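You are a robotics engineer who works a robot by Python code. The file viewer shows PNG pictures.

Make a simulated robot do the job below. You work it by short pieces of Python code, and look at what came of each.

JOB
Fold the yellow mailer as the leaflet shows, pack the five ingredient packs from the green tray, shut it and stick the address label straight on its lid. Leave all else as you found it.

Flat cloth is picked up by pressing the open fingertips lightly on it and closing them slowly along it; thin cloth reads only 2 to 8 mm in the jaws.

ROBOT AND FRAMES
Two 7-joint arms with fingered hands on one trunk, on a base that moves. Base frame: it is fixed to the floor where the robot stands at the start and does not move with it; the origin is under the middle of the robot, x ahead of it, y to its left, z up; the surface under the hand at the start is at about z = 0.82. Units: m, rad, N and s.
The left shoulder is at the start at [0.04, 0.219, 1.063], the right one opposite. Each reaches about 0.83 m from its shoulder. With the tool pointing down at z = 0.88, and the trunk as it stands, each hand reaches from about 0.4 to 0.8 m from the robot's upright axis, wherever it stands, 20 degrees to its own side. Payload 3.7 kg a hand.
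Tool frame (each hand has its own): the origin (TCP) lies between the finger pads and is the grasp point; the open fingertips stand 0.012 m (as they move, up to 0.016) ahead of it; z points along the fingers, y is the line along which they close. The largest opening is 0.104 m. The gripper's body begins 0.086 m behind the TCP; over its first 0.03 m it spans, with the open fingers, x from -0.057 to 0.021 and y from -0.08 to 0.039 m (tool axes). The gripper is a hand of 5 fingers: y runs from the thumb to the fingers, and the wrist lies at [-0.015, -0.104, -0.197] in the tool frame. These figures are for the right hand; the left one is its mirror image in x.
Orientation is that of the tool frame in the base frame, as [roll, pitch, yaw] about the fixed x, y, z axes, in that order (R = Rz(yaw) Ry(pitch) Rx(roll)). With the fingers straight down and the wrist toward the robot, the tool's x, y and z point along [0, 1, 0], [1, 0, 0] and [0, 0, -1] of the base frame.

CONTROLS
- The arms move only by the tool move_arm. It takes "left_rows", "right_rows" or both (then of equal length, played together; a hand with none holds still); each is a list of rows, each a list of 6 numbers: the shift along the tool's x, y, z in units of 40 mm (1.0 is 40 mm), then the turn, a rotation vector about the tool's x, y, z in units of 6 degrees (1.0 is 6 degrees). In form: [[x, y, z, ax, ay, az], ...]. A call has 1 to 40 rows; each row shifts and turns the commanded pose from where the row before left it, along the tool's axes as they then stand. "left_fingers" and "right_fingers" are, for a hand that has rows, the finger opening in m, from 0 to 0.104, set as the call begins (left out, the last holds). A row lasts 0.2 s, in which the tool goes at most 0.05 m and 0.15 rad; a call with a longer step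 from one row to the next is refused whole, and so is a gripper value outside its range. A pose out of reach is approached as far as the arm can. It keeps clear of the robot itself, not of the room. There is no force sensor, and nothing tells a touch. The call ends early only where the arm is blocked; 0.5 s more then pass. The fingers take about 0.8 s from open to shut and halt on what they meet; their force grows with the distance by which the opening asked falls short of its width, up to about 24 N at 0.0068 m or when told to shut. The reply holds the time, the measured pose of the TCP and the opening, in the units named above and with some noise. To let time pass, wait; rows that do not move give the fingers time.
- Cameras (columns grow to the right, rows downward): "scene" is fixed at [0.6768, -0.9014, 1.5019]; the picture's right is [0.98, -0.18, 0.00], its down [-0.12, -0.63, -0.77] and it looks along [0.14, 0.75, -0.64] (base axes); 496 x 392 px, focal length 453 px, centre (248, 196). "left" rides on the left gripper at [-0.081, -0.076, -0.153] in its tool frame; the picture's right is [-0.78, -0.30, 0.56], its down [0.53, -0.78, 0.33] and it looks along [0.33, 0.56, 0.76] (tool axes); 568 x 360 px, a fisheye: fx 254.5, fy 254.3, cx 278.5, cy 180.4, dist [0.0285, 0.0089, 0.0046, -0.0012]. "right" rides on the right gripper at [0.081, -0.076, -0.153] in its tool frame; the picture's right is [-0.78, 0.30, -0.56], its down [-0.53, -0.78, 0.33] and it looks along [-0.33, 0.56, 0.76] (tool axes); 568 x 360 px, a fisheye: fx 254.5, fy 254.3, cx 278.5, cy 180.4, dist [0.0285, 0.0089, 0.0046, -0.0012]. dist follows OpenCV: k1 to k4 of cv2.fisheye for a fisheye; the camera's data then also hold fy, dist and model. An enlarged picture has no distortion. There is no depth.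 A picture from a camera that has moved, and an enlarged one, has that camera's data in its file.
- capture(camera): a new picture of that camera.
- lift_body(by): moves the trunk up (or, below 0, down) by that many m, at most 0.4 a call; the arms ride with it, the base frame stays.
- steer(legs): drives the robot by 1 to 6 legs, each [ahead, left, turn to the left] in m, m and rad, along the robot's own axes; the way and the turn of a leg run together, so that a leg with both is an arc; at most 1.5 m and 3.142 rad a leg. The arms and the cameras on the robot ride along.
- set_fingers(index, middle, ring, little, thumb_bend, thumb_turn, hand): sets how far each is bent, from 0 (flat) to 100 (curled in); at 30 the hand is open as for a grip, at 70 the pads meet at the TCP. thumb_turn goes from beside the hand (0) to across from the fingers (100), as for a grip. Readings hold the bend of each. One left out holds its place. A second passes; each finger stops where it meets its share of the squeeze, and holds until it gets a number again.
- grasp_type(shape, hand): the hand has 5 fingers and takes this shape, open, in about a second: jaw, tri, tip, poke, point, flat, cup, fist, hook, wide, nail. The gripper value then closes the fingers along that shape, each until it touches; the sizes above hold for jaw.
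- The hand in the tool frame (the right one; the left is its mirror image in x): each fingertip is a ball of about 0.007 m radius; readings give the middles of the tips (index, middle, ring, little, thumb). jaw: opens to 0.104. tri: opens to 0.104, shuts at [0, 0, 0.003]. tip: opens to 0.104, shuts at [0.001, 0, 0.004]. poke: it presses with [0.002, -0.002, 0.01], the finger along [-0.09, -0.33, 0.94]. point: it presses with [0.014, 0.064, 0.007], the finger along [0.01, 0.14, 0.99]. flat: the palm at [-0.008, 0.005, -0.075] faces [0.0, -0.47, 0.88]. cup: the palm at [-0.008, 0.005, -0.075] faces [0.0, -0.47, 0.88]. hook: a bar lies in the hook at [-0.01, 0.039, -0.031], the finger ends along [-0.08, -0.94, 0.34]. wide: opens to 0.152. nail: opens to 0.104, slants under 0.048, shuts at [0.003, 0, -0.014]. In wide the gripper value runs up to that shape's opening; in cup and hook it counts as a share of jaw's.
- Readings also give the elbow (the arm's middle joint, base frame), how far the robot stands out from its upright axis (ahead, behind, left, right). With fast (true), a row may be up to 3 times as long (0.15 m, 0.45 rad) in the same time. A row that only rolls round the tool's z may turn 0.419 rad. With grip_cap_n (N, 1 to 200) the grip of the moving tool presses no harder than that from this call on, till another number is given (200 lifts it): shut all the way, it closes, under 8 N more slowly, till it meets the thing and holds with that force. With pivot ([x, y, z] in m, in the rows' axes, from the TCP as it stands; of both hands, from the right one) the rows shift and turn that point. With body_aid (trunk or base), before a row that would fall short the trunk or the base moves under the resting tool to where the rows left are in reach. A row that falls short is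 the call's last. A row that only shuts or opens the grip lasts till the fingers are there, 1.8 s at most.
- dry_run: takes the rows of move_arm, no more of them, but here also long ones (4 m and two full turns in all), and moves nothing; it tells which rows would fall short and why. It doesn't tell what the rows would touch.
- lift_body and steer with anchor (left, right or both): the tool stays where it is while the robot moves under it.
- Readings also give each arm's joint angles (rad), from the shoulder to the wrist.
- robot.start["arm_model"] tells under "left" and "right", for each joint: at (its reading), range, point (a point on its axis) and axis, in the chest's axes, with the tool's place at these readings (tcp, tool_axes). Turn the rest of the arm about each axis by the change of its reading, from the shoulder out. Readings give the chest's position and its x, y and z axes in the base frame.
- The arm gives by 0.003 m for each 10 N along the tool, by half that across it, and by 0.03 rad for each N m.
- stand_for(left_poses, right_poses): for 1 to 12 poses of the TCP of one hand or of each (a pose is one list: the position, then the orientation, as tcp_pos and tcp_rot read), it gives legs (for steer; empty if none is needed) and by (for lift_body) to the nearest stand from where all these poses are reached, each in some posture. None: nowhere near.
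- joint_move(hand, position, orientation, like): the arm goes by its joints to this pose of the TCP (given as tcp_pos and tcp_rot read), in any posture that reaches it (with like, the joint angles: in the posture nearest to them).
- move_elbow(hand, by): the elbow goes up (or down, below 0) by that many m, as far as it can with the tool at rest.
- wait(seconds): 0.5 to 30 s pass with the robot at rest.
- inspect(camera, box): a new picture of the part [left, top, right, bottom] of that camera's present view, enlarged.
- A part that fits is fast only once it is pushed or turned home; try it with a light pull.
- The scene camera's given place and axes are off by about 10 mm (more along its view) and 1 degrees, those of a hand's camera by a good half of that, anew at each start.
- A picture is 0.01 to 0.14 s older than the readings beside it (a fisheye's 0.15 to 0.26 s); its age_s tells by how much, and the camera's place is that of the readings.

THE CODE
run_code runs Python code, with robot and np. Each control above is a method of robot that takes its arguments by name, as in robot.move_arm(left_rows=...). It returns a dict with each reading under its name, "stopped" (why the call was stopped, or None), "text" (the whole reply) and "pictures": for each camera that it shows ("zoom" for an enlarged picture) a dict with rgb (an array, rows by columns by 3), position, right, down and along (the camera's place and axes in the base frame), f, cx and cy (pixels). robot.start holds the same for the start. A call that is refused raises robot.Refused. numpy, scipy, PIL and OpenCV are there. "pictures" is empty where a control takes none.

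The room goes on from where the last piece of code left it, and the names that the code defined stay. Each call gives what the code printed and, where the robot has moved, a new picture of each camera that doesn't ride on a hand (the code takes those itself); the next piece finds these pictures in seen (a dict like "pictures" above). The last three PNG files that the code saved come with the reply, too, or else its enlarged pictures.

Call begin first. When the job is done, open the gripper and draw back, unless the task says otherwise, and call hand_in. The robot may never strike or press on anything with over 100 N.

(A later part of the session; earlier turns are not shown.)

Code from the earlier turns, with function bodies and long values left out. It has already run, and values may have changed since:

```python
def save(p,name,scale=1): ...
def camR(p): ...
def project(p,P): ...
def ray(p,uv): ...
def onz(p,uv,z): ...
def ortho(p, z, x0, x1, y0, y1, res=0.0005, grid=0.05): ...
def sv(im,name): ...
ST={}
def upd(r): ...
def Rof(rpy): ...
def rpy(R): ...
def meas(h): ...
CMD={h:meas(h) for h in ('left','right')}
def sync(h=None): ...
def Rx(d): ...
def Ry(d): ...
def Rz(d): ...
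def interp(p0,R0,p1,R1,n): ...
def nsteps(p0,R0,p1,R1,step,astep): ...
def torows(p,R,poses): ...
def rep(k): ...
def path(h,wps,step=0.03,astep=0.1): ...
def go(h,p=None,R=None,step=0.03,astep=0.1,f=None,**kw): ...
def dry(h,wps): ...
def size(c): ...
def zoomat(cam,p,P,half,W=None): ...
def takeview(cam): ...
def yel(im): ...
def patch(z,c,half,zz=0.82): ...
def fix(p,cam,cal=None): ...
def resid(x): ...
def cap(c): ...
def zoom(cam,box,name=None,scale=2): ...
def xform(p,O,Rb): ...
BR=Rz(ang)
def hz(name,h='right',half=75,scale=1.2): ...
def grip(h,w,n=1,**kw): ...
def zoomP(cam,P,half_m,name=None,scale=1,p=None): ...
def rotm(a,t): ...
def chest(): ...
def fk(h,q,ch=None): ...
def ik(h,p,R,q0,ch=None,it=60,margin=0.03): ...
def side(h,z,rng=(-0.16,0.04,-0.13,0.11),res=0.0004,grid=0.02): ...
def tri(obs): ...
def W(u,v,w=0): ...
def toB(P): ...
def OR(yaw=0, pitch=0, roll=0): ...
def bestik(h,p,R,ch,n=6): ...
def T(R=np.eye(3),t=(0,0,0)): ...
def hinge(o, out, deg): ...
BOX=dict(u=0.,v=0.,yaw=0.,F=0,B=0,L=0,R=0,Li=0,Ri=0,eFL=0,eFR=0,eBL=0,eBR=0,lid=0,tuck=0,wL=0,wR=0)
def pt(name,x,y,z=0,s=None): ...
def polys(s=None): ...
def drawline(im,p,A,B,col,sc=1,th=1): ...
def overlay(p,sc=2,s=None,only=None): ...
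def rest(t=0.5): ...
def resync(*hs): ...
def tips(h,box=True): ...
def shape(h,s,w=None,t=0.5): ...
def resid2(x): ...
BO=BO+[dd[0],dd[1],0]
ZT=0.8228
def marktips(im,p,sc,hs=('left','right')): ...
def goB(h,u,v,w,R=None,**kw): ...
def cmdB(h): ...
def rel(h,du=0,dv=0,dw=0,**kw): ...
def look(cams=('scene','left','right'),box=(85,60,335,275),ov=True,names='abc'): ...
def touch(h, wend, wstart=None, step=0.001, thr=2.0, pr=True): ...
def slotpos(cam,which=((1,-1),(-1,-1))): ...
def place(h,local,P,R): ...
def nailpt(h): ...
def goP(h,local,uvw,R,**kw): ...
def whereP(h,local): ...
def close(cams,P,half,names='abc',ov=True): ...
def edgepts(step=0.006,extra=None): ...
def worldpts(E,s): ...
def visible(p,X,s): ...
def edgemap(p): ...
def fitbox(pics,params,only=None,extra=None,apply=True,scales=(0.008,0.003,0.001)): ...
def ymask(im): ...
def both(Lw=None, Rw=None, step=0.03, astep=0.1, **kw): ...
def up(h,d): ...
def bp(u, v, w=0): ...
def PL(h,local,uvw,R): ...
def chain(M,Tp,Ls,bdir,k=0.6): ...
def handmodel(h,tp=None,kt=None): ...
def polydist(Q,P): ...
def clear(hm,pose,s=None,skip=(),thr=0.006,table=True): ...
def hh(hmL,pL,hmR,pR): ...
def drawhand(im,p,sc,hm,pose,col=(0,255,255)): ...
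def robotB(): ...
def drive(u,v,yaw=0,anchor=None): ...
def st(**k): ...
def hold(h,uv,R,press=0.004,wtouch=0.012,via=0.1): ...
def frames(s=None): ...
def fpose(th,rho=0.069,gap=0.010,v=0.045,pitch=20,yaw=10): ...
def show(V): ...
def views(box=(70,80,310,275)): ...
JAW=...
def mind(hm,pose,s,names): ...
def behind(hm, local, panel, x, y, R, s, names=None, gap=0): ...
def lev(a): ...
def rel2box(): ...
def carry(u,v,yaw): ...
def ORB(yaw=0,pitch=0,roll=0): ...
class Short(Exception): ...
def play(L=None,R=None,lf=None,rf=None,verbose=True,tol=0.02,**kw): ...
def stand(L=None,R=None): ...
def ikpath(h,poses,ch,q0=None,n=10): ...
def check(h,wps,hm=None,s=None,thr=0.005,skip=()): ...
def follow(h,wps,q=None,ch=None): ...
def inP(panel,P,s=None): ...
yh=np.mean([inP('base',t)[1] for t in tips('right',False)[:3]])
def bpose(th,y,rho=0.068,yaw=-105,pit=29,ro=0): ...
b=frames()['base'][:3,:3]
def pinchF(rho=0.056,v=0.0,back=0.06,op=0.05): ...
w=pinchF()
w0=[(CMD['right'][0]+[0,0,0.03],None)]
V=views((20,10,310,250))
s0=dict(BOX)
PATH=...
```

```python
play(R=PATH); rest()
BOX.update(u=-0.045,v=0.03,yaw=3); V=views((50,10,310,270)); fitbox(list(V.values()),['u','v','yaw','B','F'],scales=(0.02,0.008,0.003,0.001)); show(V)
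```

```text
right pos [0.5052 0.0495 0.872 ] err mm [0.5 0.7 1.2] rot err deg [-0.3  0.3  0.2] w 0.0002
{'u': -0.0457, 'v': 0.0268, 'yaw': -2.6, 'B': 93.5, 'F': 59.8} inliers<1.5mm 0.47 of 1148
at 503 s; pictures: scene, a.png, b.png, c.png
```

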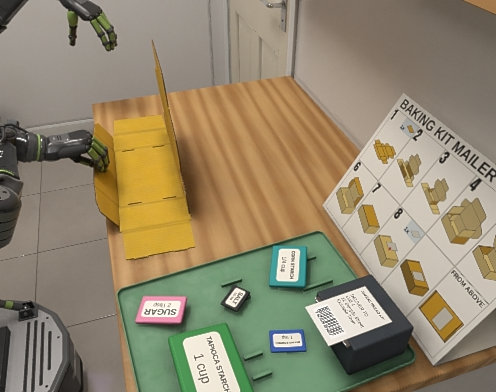

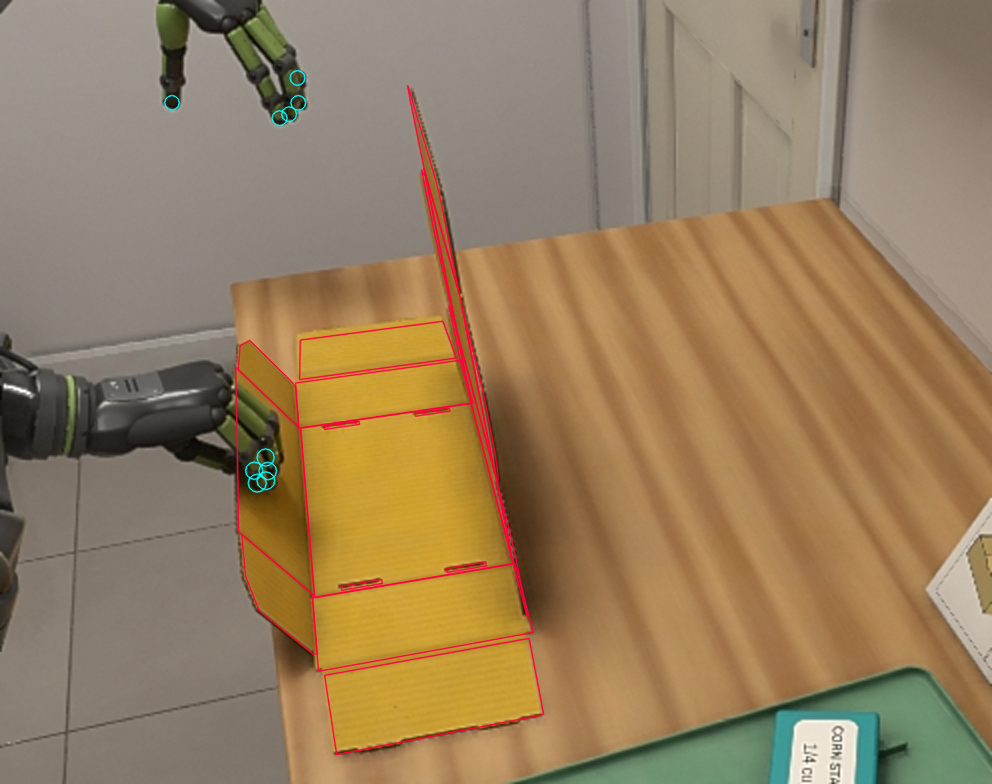

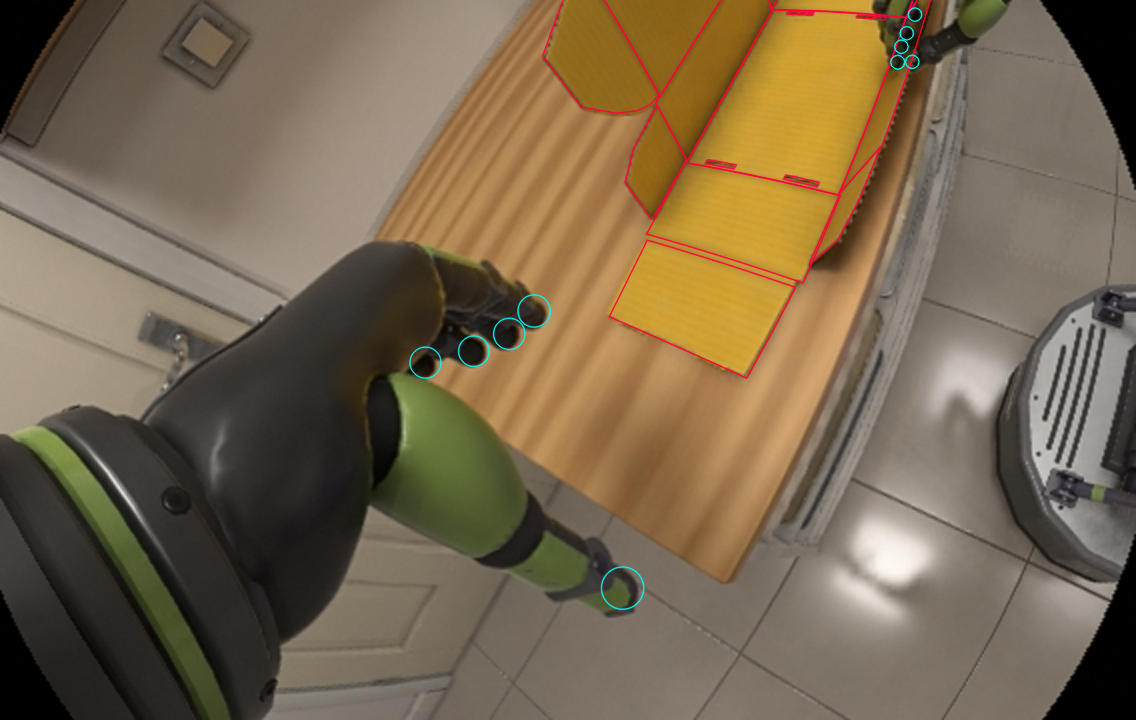

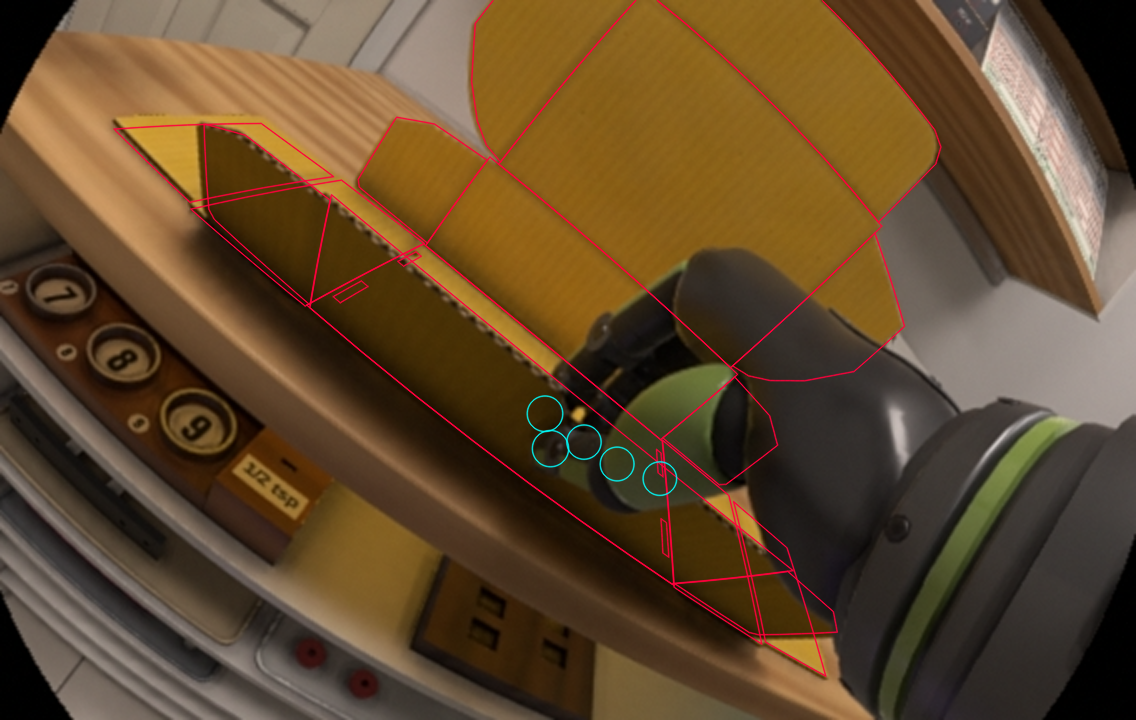

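```python
BOX['L']=0
grip('right',0.045,3); rest(); p,R=CMD['right']; go('right',p-0.06*R[:,2],step=0.015)
go('right',W(-0.26,-0.08,0.10),OR(15,30)); shape('right','point',t=0)
def drive_safe(u,v):
    d=W(u,v)-W(*robotB())
    for h in CMD:
        out={}
        for k in np.linspace(0,1,12): out.update(clear(handmodel(h),(CMD[h][0]+d*k,CMD[h][1]),thr=0.015))
        if out: print('drive would come near',h,out); raise Short()
    return drive(u,v)
drive_safe(-0.60,0.02); rest(1.0)
V=views((50,10,310,270)); fitbox(list(V.values()),['u','v','yaw','B','F'])
PT={'right':np.array(ST['right_fingertips'])}; PT['left']=PT['right']*[-1,1,1]; hmP={h:handmodel(h,PT[h]) for h in PT}; print(PT['right'])
hmJ={h:handmodel(h,JAW[h]) for h in JAW}
def holdpose(h,uv,yaw,pit=0): return (W(*bp(uv[0],uv[1],0.012)),ORB(yaw,pit))
for uv,yaw in(((0.0,0.02),-80),((0.005,0.02),-85),((0.0,0.02),-88)):
    HL=holdpose('left',uv,yaw); print(uv,yaw,clear(hmJ['left'],HL,st(F=128),skip=['base'],table=False,thr=0.02))
def fp(th,v=0.03): return behind(hmP['right'],PT['right'][0],'F',0.066,v,ORB(12,45),st(F=th))
for th in (50,60,90,110,128): print(th,clear(hmP['right'],fp(th),st(F=th)),hh(hmJ['left'],HL,hmP['right'],fp(th)))
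print(dry('right',[fp(t) for t in (50,60,90,110,128)])[:100])
```

```text
right pos [0.4756 0.0416 0.924 ] err mm [-0.   0.3  1.3] rot err deg [-0.3  0.3  0.1] w 0.0447
right pos [ 0.4218 -0.0562  0.9221] err mm [10.9 15.4 -0.7] rot err deg [ 0.2  0.1 -0.6] w 0.0447
drive None [-0.6     0.0223] 0.15043540526724275
{'u': -0.0462, 'v': 0.0254, 'yaw': -2.5, 'B': 93.8, 'F': 58.4} inliers<1.5mm 0.43 of 1165
[[ 0.0139  0.0628 -0.0001]
 [-0.0093 -0.0076 -0.0582]
 [-0.0252 -0.0092 -0.062 ]
 [-0.0369 -0.0101 -0.0668]
 [ 0.0177  0.0315 -0.0276]]
(0.0, 0.02) -80 {'index1-F': 15.4, 'thumb1-F': 3.6, 'thumb2-F': 6.6, 'palm-B': 17.1, 'little3-B': 14.9, 'little2-B': 14.4, 'little1-B': 14.2, 'palm-lid': 13.1, 'wrist-lid': 19.6, 'little1-lid': 14.8, 'wrist-wL': 17.9}
(0.005, 0.02) -85 {'index1-F': 16.9, 'thumb1-F': 11.8, 'thumb2-F': 15.2, 'palm-B': 13.5, 'little3-B': 14.1, 'little2-B': 12.8, 'little1-B': 11.7, 'palm-lid': 9.0, 'wrist-lid': 5.9, 'little1-lid': 11.3, 'wrist-tuck': 10.3, 'wrist-wL': 3.8}
(0.0, 0.02) -88 {'index1-F': 9.9, 'thumb1-F': 9.0, 'index2-F': 17.7, 'thumb2-F': 12.4, 'palm-B': 18.6, 'little2-B': 19.7, 'little1-B': 17.9, 'palm-lid': 14.7, 'wrist-lid': 5.3, 'little1-lid': 17.2, 'wrist-tuck': 9.7, 'wrist-wL': 3.3}
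50 {'index2-F': 0.8, 'index3-F': 0.1} (104, 'index1', 'index3')
60 {'index2-F': 3.3, 'index3-F': 0.1} (95, 'index1', 'index3')
90 {'index3-F': 0.1} (63, 'index1', 'index3')
110 {'index3-F': 0.1} (40, 'index1', 'index3')
128 {'index3-F': 0.1} (21, 'index1', 'index3')
every row is in reach
right fingertips at the last pose, as now bent (base frame): [[0.571, 0.025, 0
at 513 s; pictures: scene, 769_zoom.png
```

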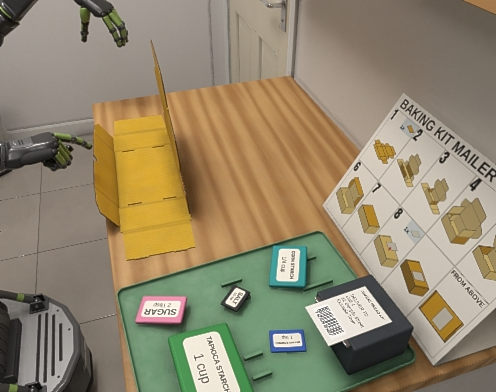

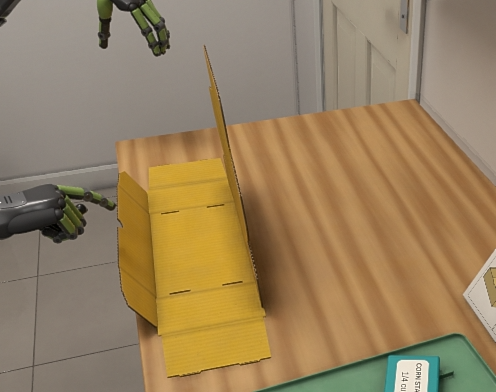

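```python
def hold2(h,Hp,press=0.005,via=0.09,shift=(0,0,0)):
    P,R=Hp; w=[(P+[0,0,via]+frames()['base'][:3,:3]@shift,R),(P+[0,0,0.012],R)]
    c=check(h,w,thr=0.004); 
    if c: print('hold path',c)
    if any(v<-3 for v in c.values()): raise Short()
    play(**{h[0].upper():path(h,w[:1])},verbose=False); go(h,*w[1],step=0.02,verbose=False); resync(h); go(h,P+[0,0,0.002],R,step=0.005,verbose=False); go(h,P-[0,0,press],R,step=0.002)
HL=holdpose('left',(0.003,0.02),-81)
go('left',W(-0.08,0.1,0.2),ORB(-81))
hold2('left',HL,shift=(-0.015,0,0))
w=[(fp(50)[0]+BR@[-0.02,0,0.0],fp(50)[1]),fp(52)]; print(check('right',w))
play(R=path('right',w[:1])); resync('right'); go('right',*w[1],step=0.01)
play(R=[fp(t) for t in np.arange(55,127.1,3.)]); rest(1.5); rep('left')
BOX['F']=123; V=views((50,10,310,270)); fitbox(list(V.values()),['u','v','yaw','F']); show(V)
play(R=[fp(t) for t in np.arange(122,70,-5.)]); rest(1.5)
BOX['F']=88; V=views((50,10,310,270)); fitbox(list(V.values()),['u','v','yaw','F','B']); show(V)
```

```text
left pos [0.5709 0.1263 1.0225] err mm [ 1.1 -1.  -0.3] rot err deg [-0.  -0.3  0. ] w 0.0988
left pos [0.6114 0.0777 0.8354] err mm [-1.9  0.7  5.6] rot err deg [-0.5 -0.1 -0.1] w 0.0966
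{}
right pos [ 0.4285 -0.0077  0.8215] err mm [-0.9  1.7 -1.6] rot err deg [ 0.1 -0.  -0.2] w 0.096
right pos [ 0.4525 -0.0071  0.8259] err mm [ 1.6 -0.1  1.2] rot err deg [ 0.1 -0.  -0.2] w 0.096
right pos [ 0.53   -0.0032  0.8385] err mm [-0.9 -1.6  2. ] rot err deg [ 0.4 -0.4  0.5] w 0.0002
left pos [0.6133 0.0776 0.8328] err mm [0.  0.6 3. ] rot err deg [-0.6 -0.2  0.2] w 0.0956
{'u': -0.0357, 'v': 0.0258, 'yaw': -1.9, 'F': 116.5} inliers<1.5mm 0.48 of 999
right pos [ 0.481  -0.0059  0.8385] err mm [ 0.4 -0.4  0.2] rot err deg [-0.1 -0.3  0.4] w 0.0962
{'u': -0.0353, 'v': 0.0248, 'yaw': -2.0, 'F': 89.7, 'B': 93.9} inliers<1.5mm 0.52 of 1015
at 541 s; pictures: scene, a.png, b.png, c.png
```

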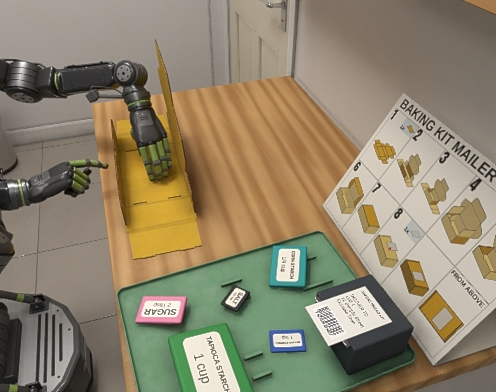

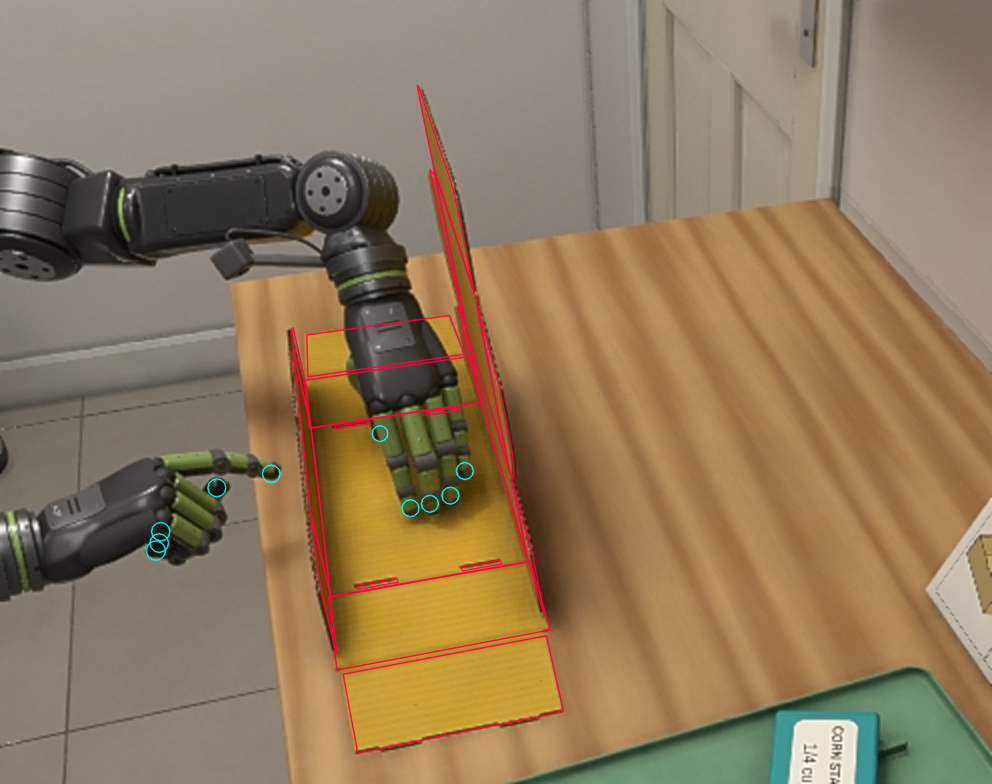

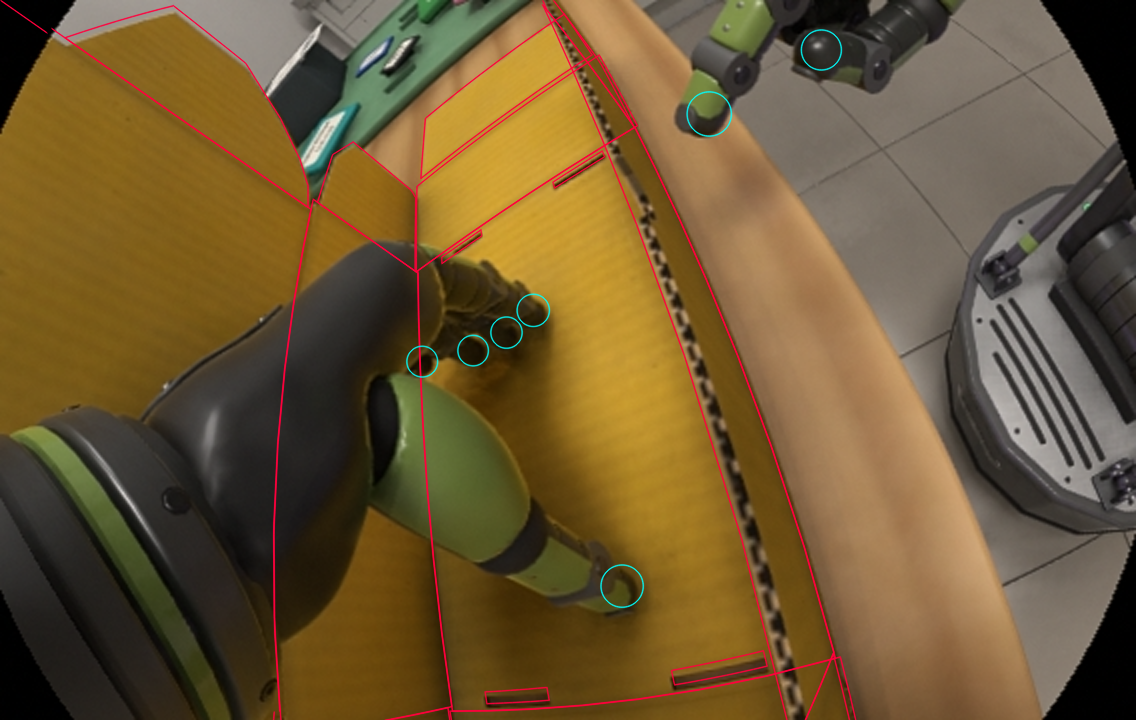

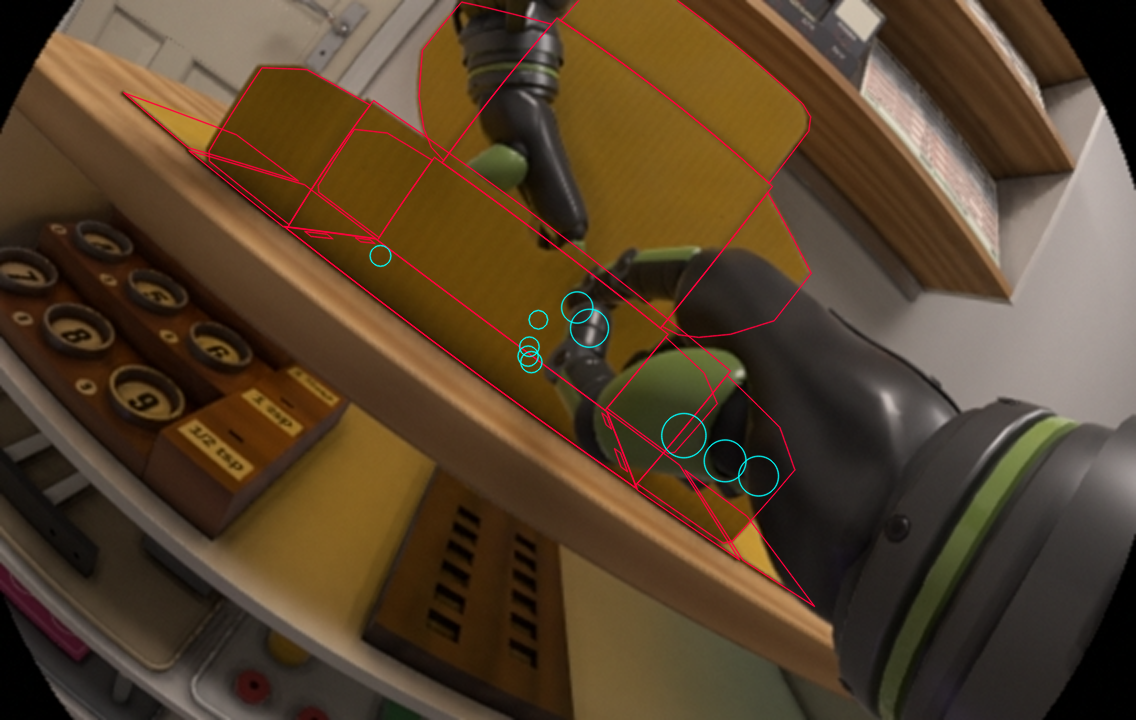

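```python
BOX['F']=88.5
w=[(W(-0.2,-0.2,0.06),OR(45,40)),(W(-0.16,-0.24,0.08),OR(60,40))]; print(check('right',w),dry('right',w)[:60]); play(R=path('right',w))
rel('left',0,0,0.02,step=0.005)
drive(-0.51,0.0,anchor='both'); rest(); sync(); resync()
V=views((50,10,310,270)); fitbox(list(V.values()),['u','v','yaw','B'])
HL=holdpose('left',(0.0,0.008),-82); go('left',HL[0]+[0,0,0.012],HL[1],step=0.01); go('left',HL[0]-[0,0,0.009],step=0.003)
def earpose(h,key,th,x=0.058,hgt=0.04,yaw=None,pit=40):
    sg=1 if h=='right' else -1; s=st(**{key:th})
    if yaw is None: yaw=np.interp(th,[0,90,125],[50,85,95]) if key[1]=='F' else np.interp(th,[0,60,125],[85,75,65])
    Fm=frames(s)[key]; y=(hgt-0.041)*np.sign(Fm[2,1])
    return behind(hmP[h],PT[h][0],key,x,y,ORB(sg*yaw,pit),s)
for key in('eBR','eFR'):
    for th in (0,15,30,60,90,110,128):
        P=earpose('right',key,th); print(key,th,clear(hmP['right'],P,st(**{key:th})),hh(hmJ['left'],HL,hmP['right'],P)[0],clear(hmJ['left'],HL,st(**{key:th}),skip=['base','B','lid','wL','tuck'],table=False,thr=0.012))
    print(dry('right',[earpose('right',key,t) for t in (0,30,60,90,128)])[:150])
```

```text
{} every row is in reach
right fingertips at the last pose, as 
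right pos [ 0.5291 -0.2219  0.9032] err mm [ 1.  -2.4  0.4] rot err deg [0.2 0.  0.2] w 0.0962
left pos [0.6106 0.0799 0.8495] err mm [-2.7  2.9 -0.3] rot err deg [0.1 0.3 0.2] w 0.0957
drive None [-0.5121 -0.0043] -0.13604349229816926
{'u': -0.0351, 'v': 0.0262, 'yaw': -2.0, 'B': 93.8} inliers<1.5mm 0.44 of 1128
left pos [0.6235 0.0667 0.8487] err mm [ 1.5 -0.1  1.9] rot err deg [ 0.2 -0.3  0. ] w 0.0957
left pos [0.6243 0.0668 0.8331] err mm [ 2.3 -0.   7.3] rot err deg [-0.8 -0.8  0.1] w 0.0951
eBR 0 {'index2-eBR': 0.0, 'index3-eBR': 0.3} 122 {}
eBR 15 {'index2-eBR': 1.9, 'index3-eBR': 0.1} 117 {}
eBR 30 {'index2-eBR': 3.9, 'index3-eBR': 0.1} 109 {}
eBR 60 {'index3-eBR': 0.1} 87 {}
eBR 90 {'index3-eBR': 0.1} 59 {}
eBR 110 {'index3-eBR': 0.1} 38 {}
eBR 128 {'index3-eBR': 0.1} 21 {'middle3-eBR': 11.6, 'middle2-eBR': 10.8}
every row is in reach
right fingertips at the last pose, as now bent (base frame): [[0.654, -0.027, 0.859], [0.643, -0.12, 0.858], [0.656, -0.13, 0.86
eFR 0 {'index2-eFR': 4.9, 'index3-eFR': 0.1} 141 {}
eFR 15 {'index3-eFR': 0.1} 133 {}
eFR 30 {'index3-eFR': 0.1} 123 {}
eFR 60 {'index3-eFR': 0.1} 98 {}
eFR 90 {'index3-eFR': 0.1} 69 {}
eFR 110 {'index3-eFR': 0.1} 50 {}
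eFR 128 {'index3-eFR': 0.1} 37 {}
every row is in reach
right fingertips at the last pose, as now bent (base frame): [[0.605, -0.03, 0.864], [0.642, -0.116, 0.863], [0.658, -0.118, 0.8
at 557 s; pictures: scene, 803_zoom.png
```

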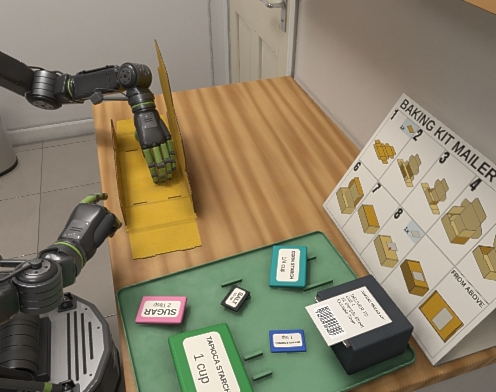

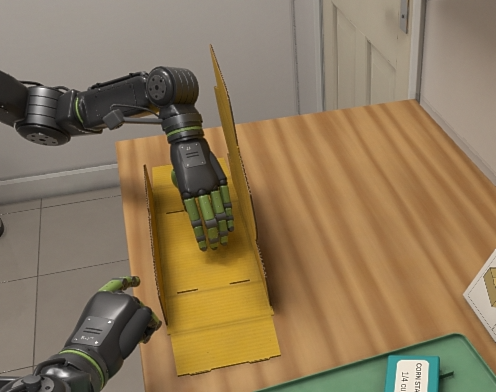

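```python
w=[(W(-0.12,-0.28,0.14),OR(40,10)),(W(-0.08,-0.42,0.17),OR(0,0))]; print(dry('right',w)[:60]); play(R=path('right',w)); rest()
RA=cap('right'); save(RA,'a.png',2)
SA=zoom('scene',[110,230,420,392],'b.png',2.6)
```

```text
every row is in reach
right fingertips at the last pose, as 
right pos [ 0.6268 -0.389   0.991 ] err mm [-0.8  0.5 -1.8] rot err deg [-0.  -0.3 -0.3] w 0.0962
at 565 s; pictures: scene, a.png, b.png
```

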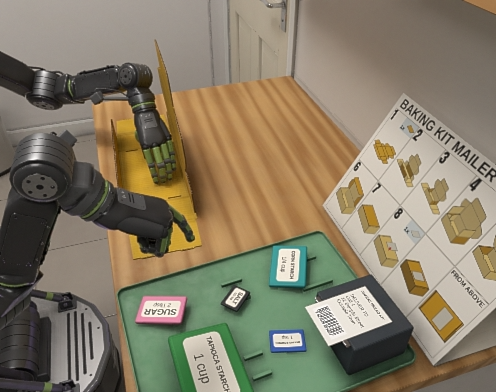

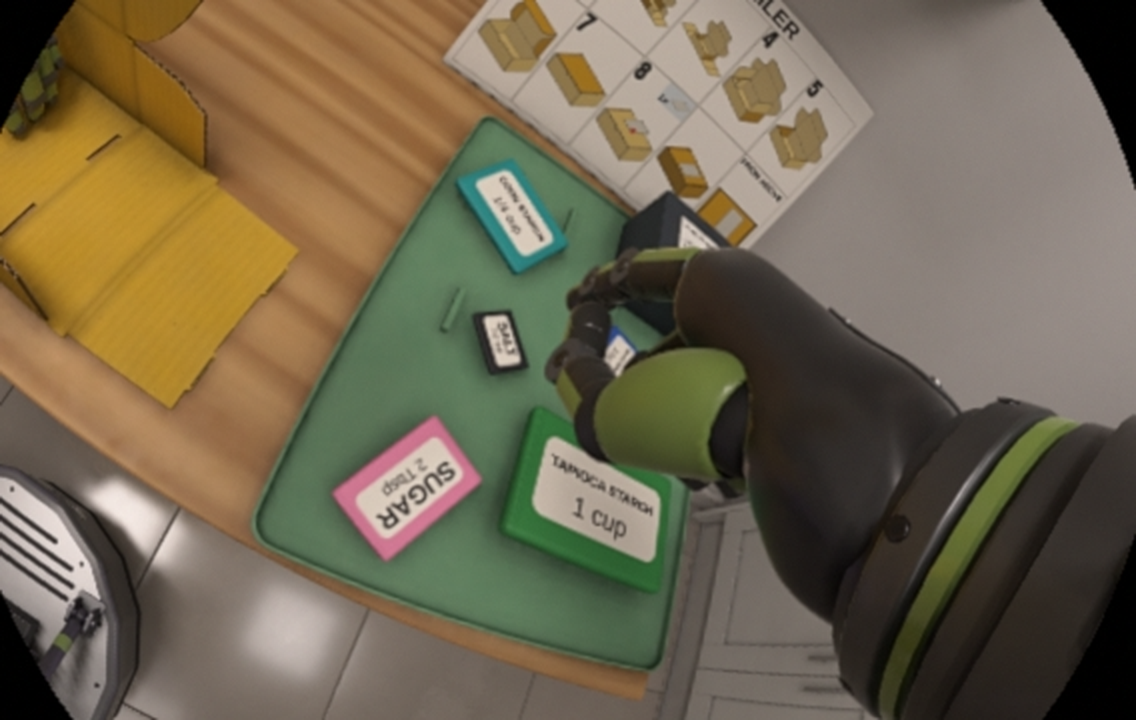

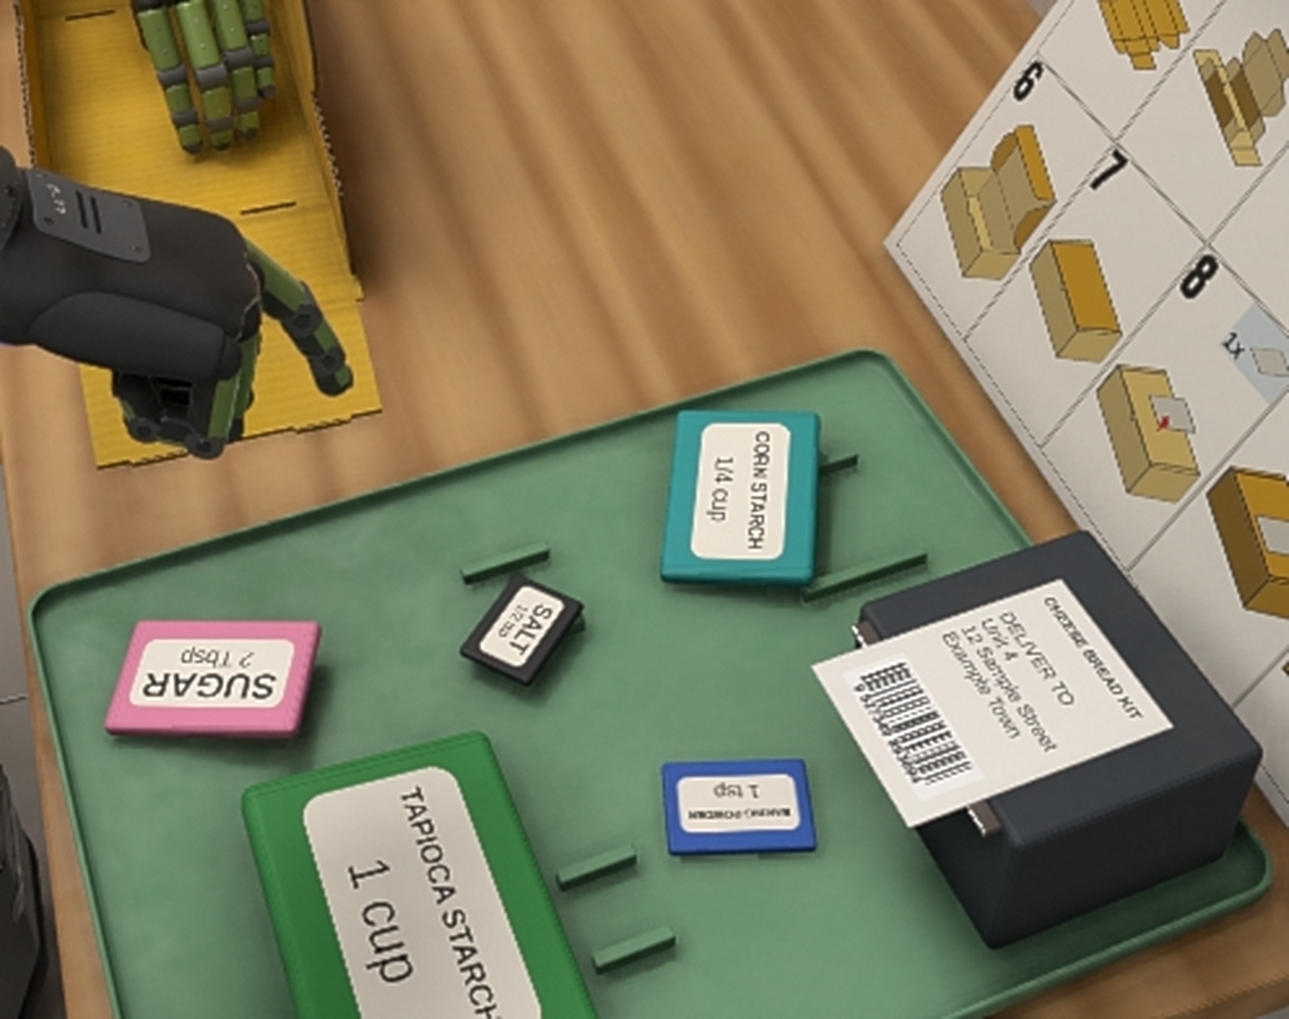

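```python
def t2(pairs,p1,s1,p2,s2):
    for n,a,b in pairs:
        X,e=tri([(p1,np.array(a)/s1),(p2,np.array(b)/s2)]); print(n,toB(X),e)
t2([('sugar',(140,620),(333,492)),('sugar',(320,622),(436,416)),('sugar',(298,732),(482,480)),('sugar',(106,730),(386,561)),
    ('corn',(680,411),(457,180)),('corn',(820,412),(510,158)),('corn',(810,575),(568,242)),('corn',(662,575),(516,272)),
    ('tap',(243,790),(502,523)),('tap',(485,732),(535,407)),('salt',(517,574),(473,312)),('salt',(583,600),(512,310)),('salt',(528,682),(528,367)),('salt',(460,650),(489,375)),
    ('printer',(1088,532),(668,191)),('tray',(33,605),(254,528)),('tray',(868,350),(487,117)),('leaflet',(884,243),(443,60))],SA,2.6,RA,2)
```

```text
sugar [-0.1097 -0.3693  0.0116] [0.0, 0.0]
sugar [-0.0352 -0.404   0.0226] [0.4, 0.4]
sugar [-0.0556 -0.4526  0.017 ] [0.7, 0.7]
sugar [-0.1315 -0.4182  0.0058] [0.0, 0.0]
corn [ 0.1613 -0.326   0.0154] [0.2, 0.2]
corn [ 0.2244 -0.3523  0.0203] [0.3, 0.3]
corn [ 0.1812 -0.4411  0.0171] [0.4, 0.4]
corn [ 0.121  -0.4129  0.0071] [0.5, 0.5]
tap [-0.0799 -0.4756  0.0222] [1.8, 1.8]
tap [ 0.0193 -0.4724  0.0105] [0.9, 0.9]
salt [ 0.0572 -0.396   0.0122] [0.6, 0.6]
salt [ 0.0795 -0.422   0.0149] [0.4, 0.4]
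salt [ 0.0444 -0.4543  0.012 ] [0.0, 0.0]
salt [ 0.0206 -0.4286  0.0108] [0.7, 0.7]
printer [ 0.279  -0.4974  0.0729] [0.1, 0.1]
tray [-0.1531 -0.3384  0.0031] [1.8, 1.8]
tray [ 0.2714 -0.3087  0.0085] [0.2, 0.2]
leaflet [ 0.3187 -0.2284  0.0024] [0.8, 0.8]
at 565 s; pictures: none, as the robot has not moved
```

```python
OBST={'tray':((-0.16,-0.69,-0.01),(0.28,-0.305,0.026)),'holder':((0.11,-0.64,-0.01),(0.29,-0.48,0.10)),'leaflet':((0.31,-0.7,-0.01),(0.6,-0.2,0.3))}
_clear=clear
def clear(hm,pose,s=None,skip=(),thr=0.006,table=True):
    out=_clear(hm,pose,s,skip,thr,table); S,N=hm; Q=((pose[0]+S[:,:3]@pose[1].T)-BO)@BR-[0,0,ZT]
    for k,(lo,hi) in OBST.items():
        if k in skip: continue
        d=np.linalg.norm(np.maximum(0,np.maximum(np.array(lo)-Q,Q-np.array(hi))),axis=1)-S[:,3]
        for n in set(N[d<max(thr,0.01)]): out[str(n)+'-'+k]=round(float(d[N==n].min())*1000,1)
    return out
def safe(h,w,s=None,skip=(),lim=-1,step=0.03,**kw):
    c=check(h,w,s=s,skip=skip)
    if c: print('near:',c)
    t=dry(h,[x for x in [(a if a is not None else CMD[h][0],b if b is not None else CMD[h][1]) for a,b in w]])
    if any(v<lim for v in c.values()) or not t.startswith('every'): print(t[:300]); raise Short()
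    return play(**{h[0].upper():path(h,w,step=step)},**kw)
def EP(h,key,th): return earpose(h,key,th,pit=32)
for th in (0,60,128): print(clear(hmP['right'],EP('right','eFR',th),st(eFR=th)),clear(hmP['right'],EP('right','eBR',th),st(eBR=th,eFR=90)))
P0=EP('right','eFR',0); a=(P0[0]+BR@[-0.015,-0.005,0],P0[1])
safe('right',[(a[0]+BR@[0,-0.06,0.09],a[1]),a]); resync('right')
play(R=path('right',[P0],step=0.005)+[EP('right','eFR',t) for t in np.arange(4,61,4.)]); rep('left')
BOX['eFR']=57; V=views((50,60,280,290)); fitbox(list(V.values()),['u','v','yaw','F','eFR']); show(V)
```

```text
{'index2-eFR': 3.8, 'index3-eFR': 0.1} {'index2-eBR': 0.0, 'index3-eBR': 0.1}
{'index3-eFR': 0.1} {'index3-eBR': 0.1}
{'index3-eFR': 0.1} {'index3-eBR': 0.1, 'thumb2-eFR': 5.7, 'thumb3-eFR': -0.3}
right pos [ 0.5153 -0.1799  0.8278] err mm [-0.2  1.3 -1.4] rot err deg [ 0.3 -0.3  0.1] w 0.0962
right pos [ 0.6065 -0.1539  0.8318] err mm [ 1.7 -1.   1.2] rot err deg [-0.4 -0.2 -0.3] w 0.0962
left pos [0.6235 0.0674 0.8339] err mm [1.5 0.6 8.1] rot err deg [-1.2 -0.8 -0. ] w 0.091
{'u': -0.0358, 'v': 0.0263, 'yaw': -2.0, 'F': 93.3, 'eFR': 62.2} inliers<1.5mm 0.40 of 1027
at 577 s; pictures: scene, a.png, b.png, c.png
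```

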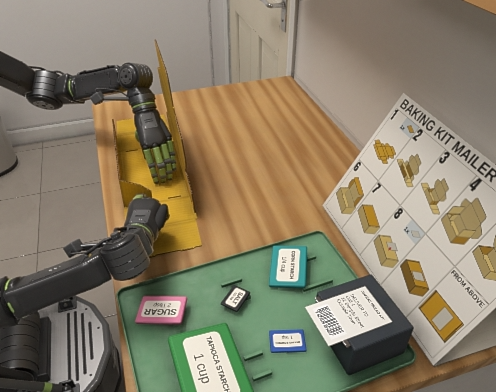

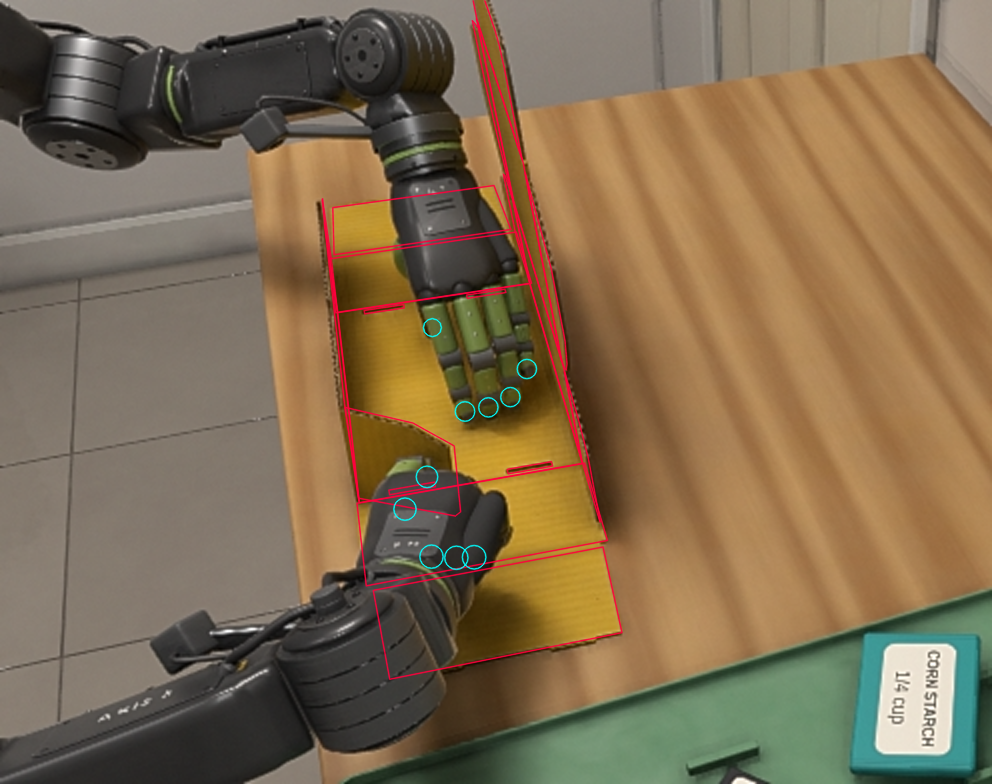

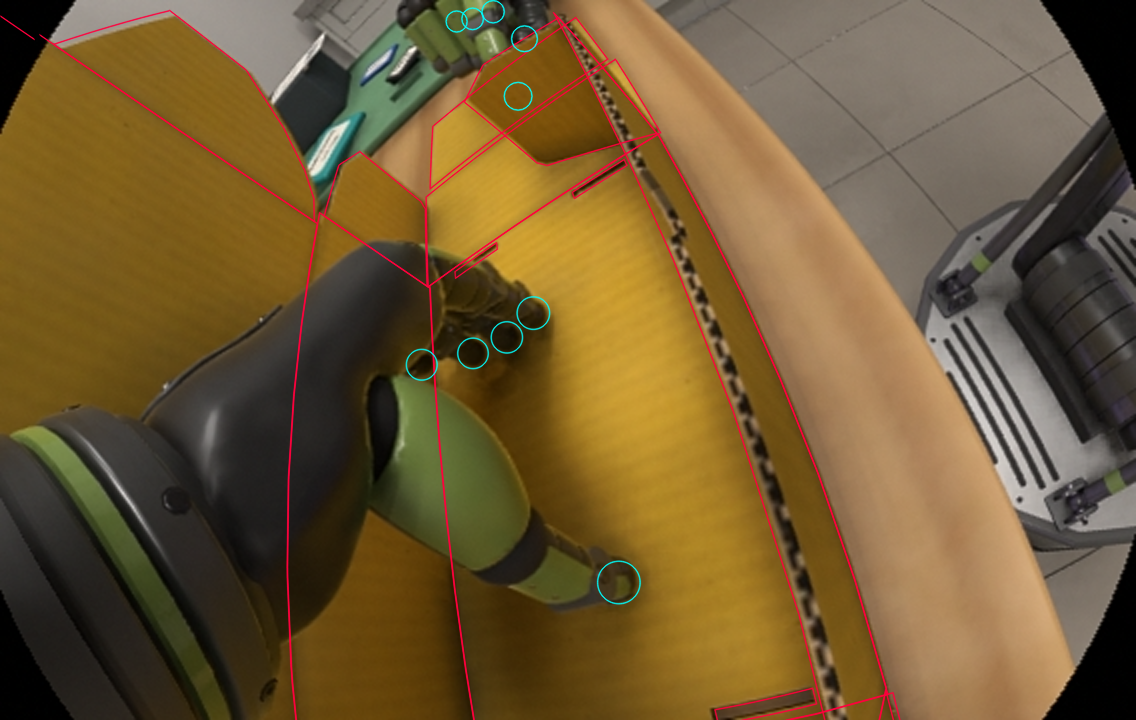

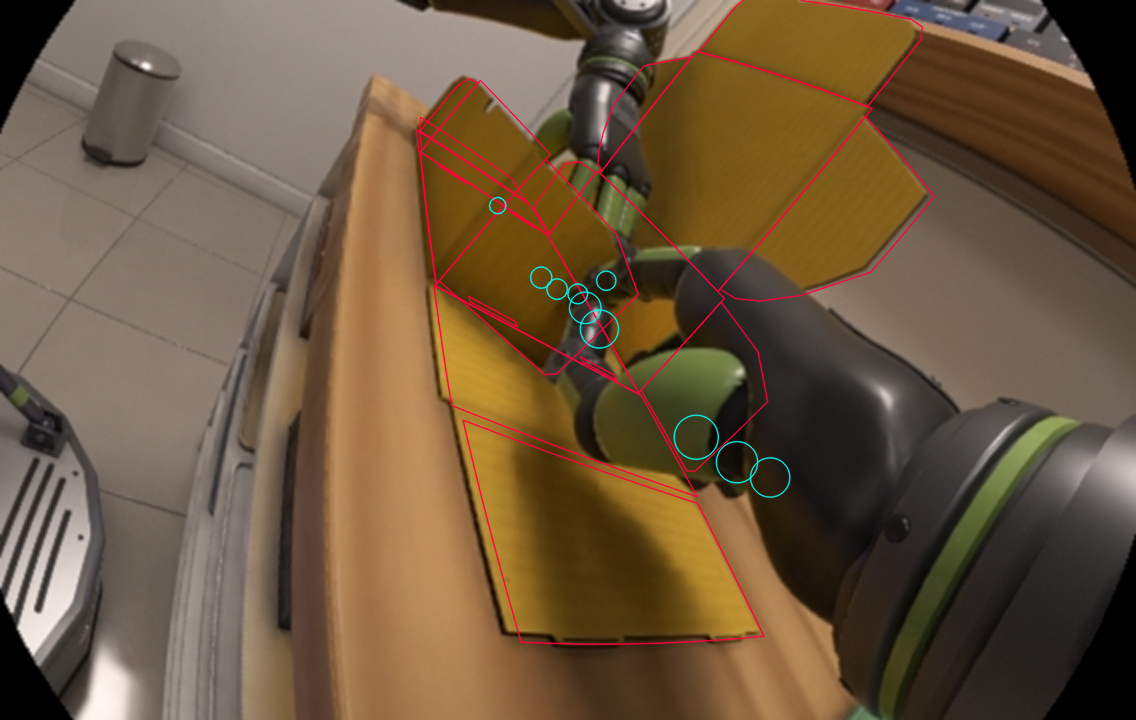

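```python
BOX['F']=90
play(R=[EP('right','eFR',t) for t in np.arange(64,124.1,4.)]); rest(1.0)
BOX['eFR']=122; V=views((50,60,280,290)); fitbox(list(V.values()),['eFR','F'],apply=False); sv(overlay(V['left']),'a.png')
play(R=[EP('right','eFR',t) for t in np.arange(118,55,-6.)]); rest(1.0)
BOX['eFR']=90; V=views((50,60,280,290)); fitbox(list(V.values()),['eFR','F'],apply=False); sv(overlay(V['left']),'b.png'); sv(overlay(V['scene']),'c.png')
```

```text
right pos [ 0.6304 -0.0858  0.8294] err mm [ 2.5  0.2 -0. ] rot err deg [-0.   0.1 -0.3] w 0.0
{'eFR': 125.4, 'F': 88.7} inliers<1.5mm 0.37 of 1047
right pos [ 0.6054 -0.1539  0.831 ] err mm [2.  0.5 1.6] rot err deg [-0.2  0.1  0. ] w 0.0962
{'eFR': 96.7, 'F': 88.3} inliers<1.5mm 0.43 of 1044
at 590 s; pictures: scene, a.png, b.png, c.png
```

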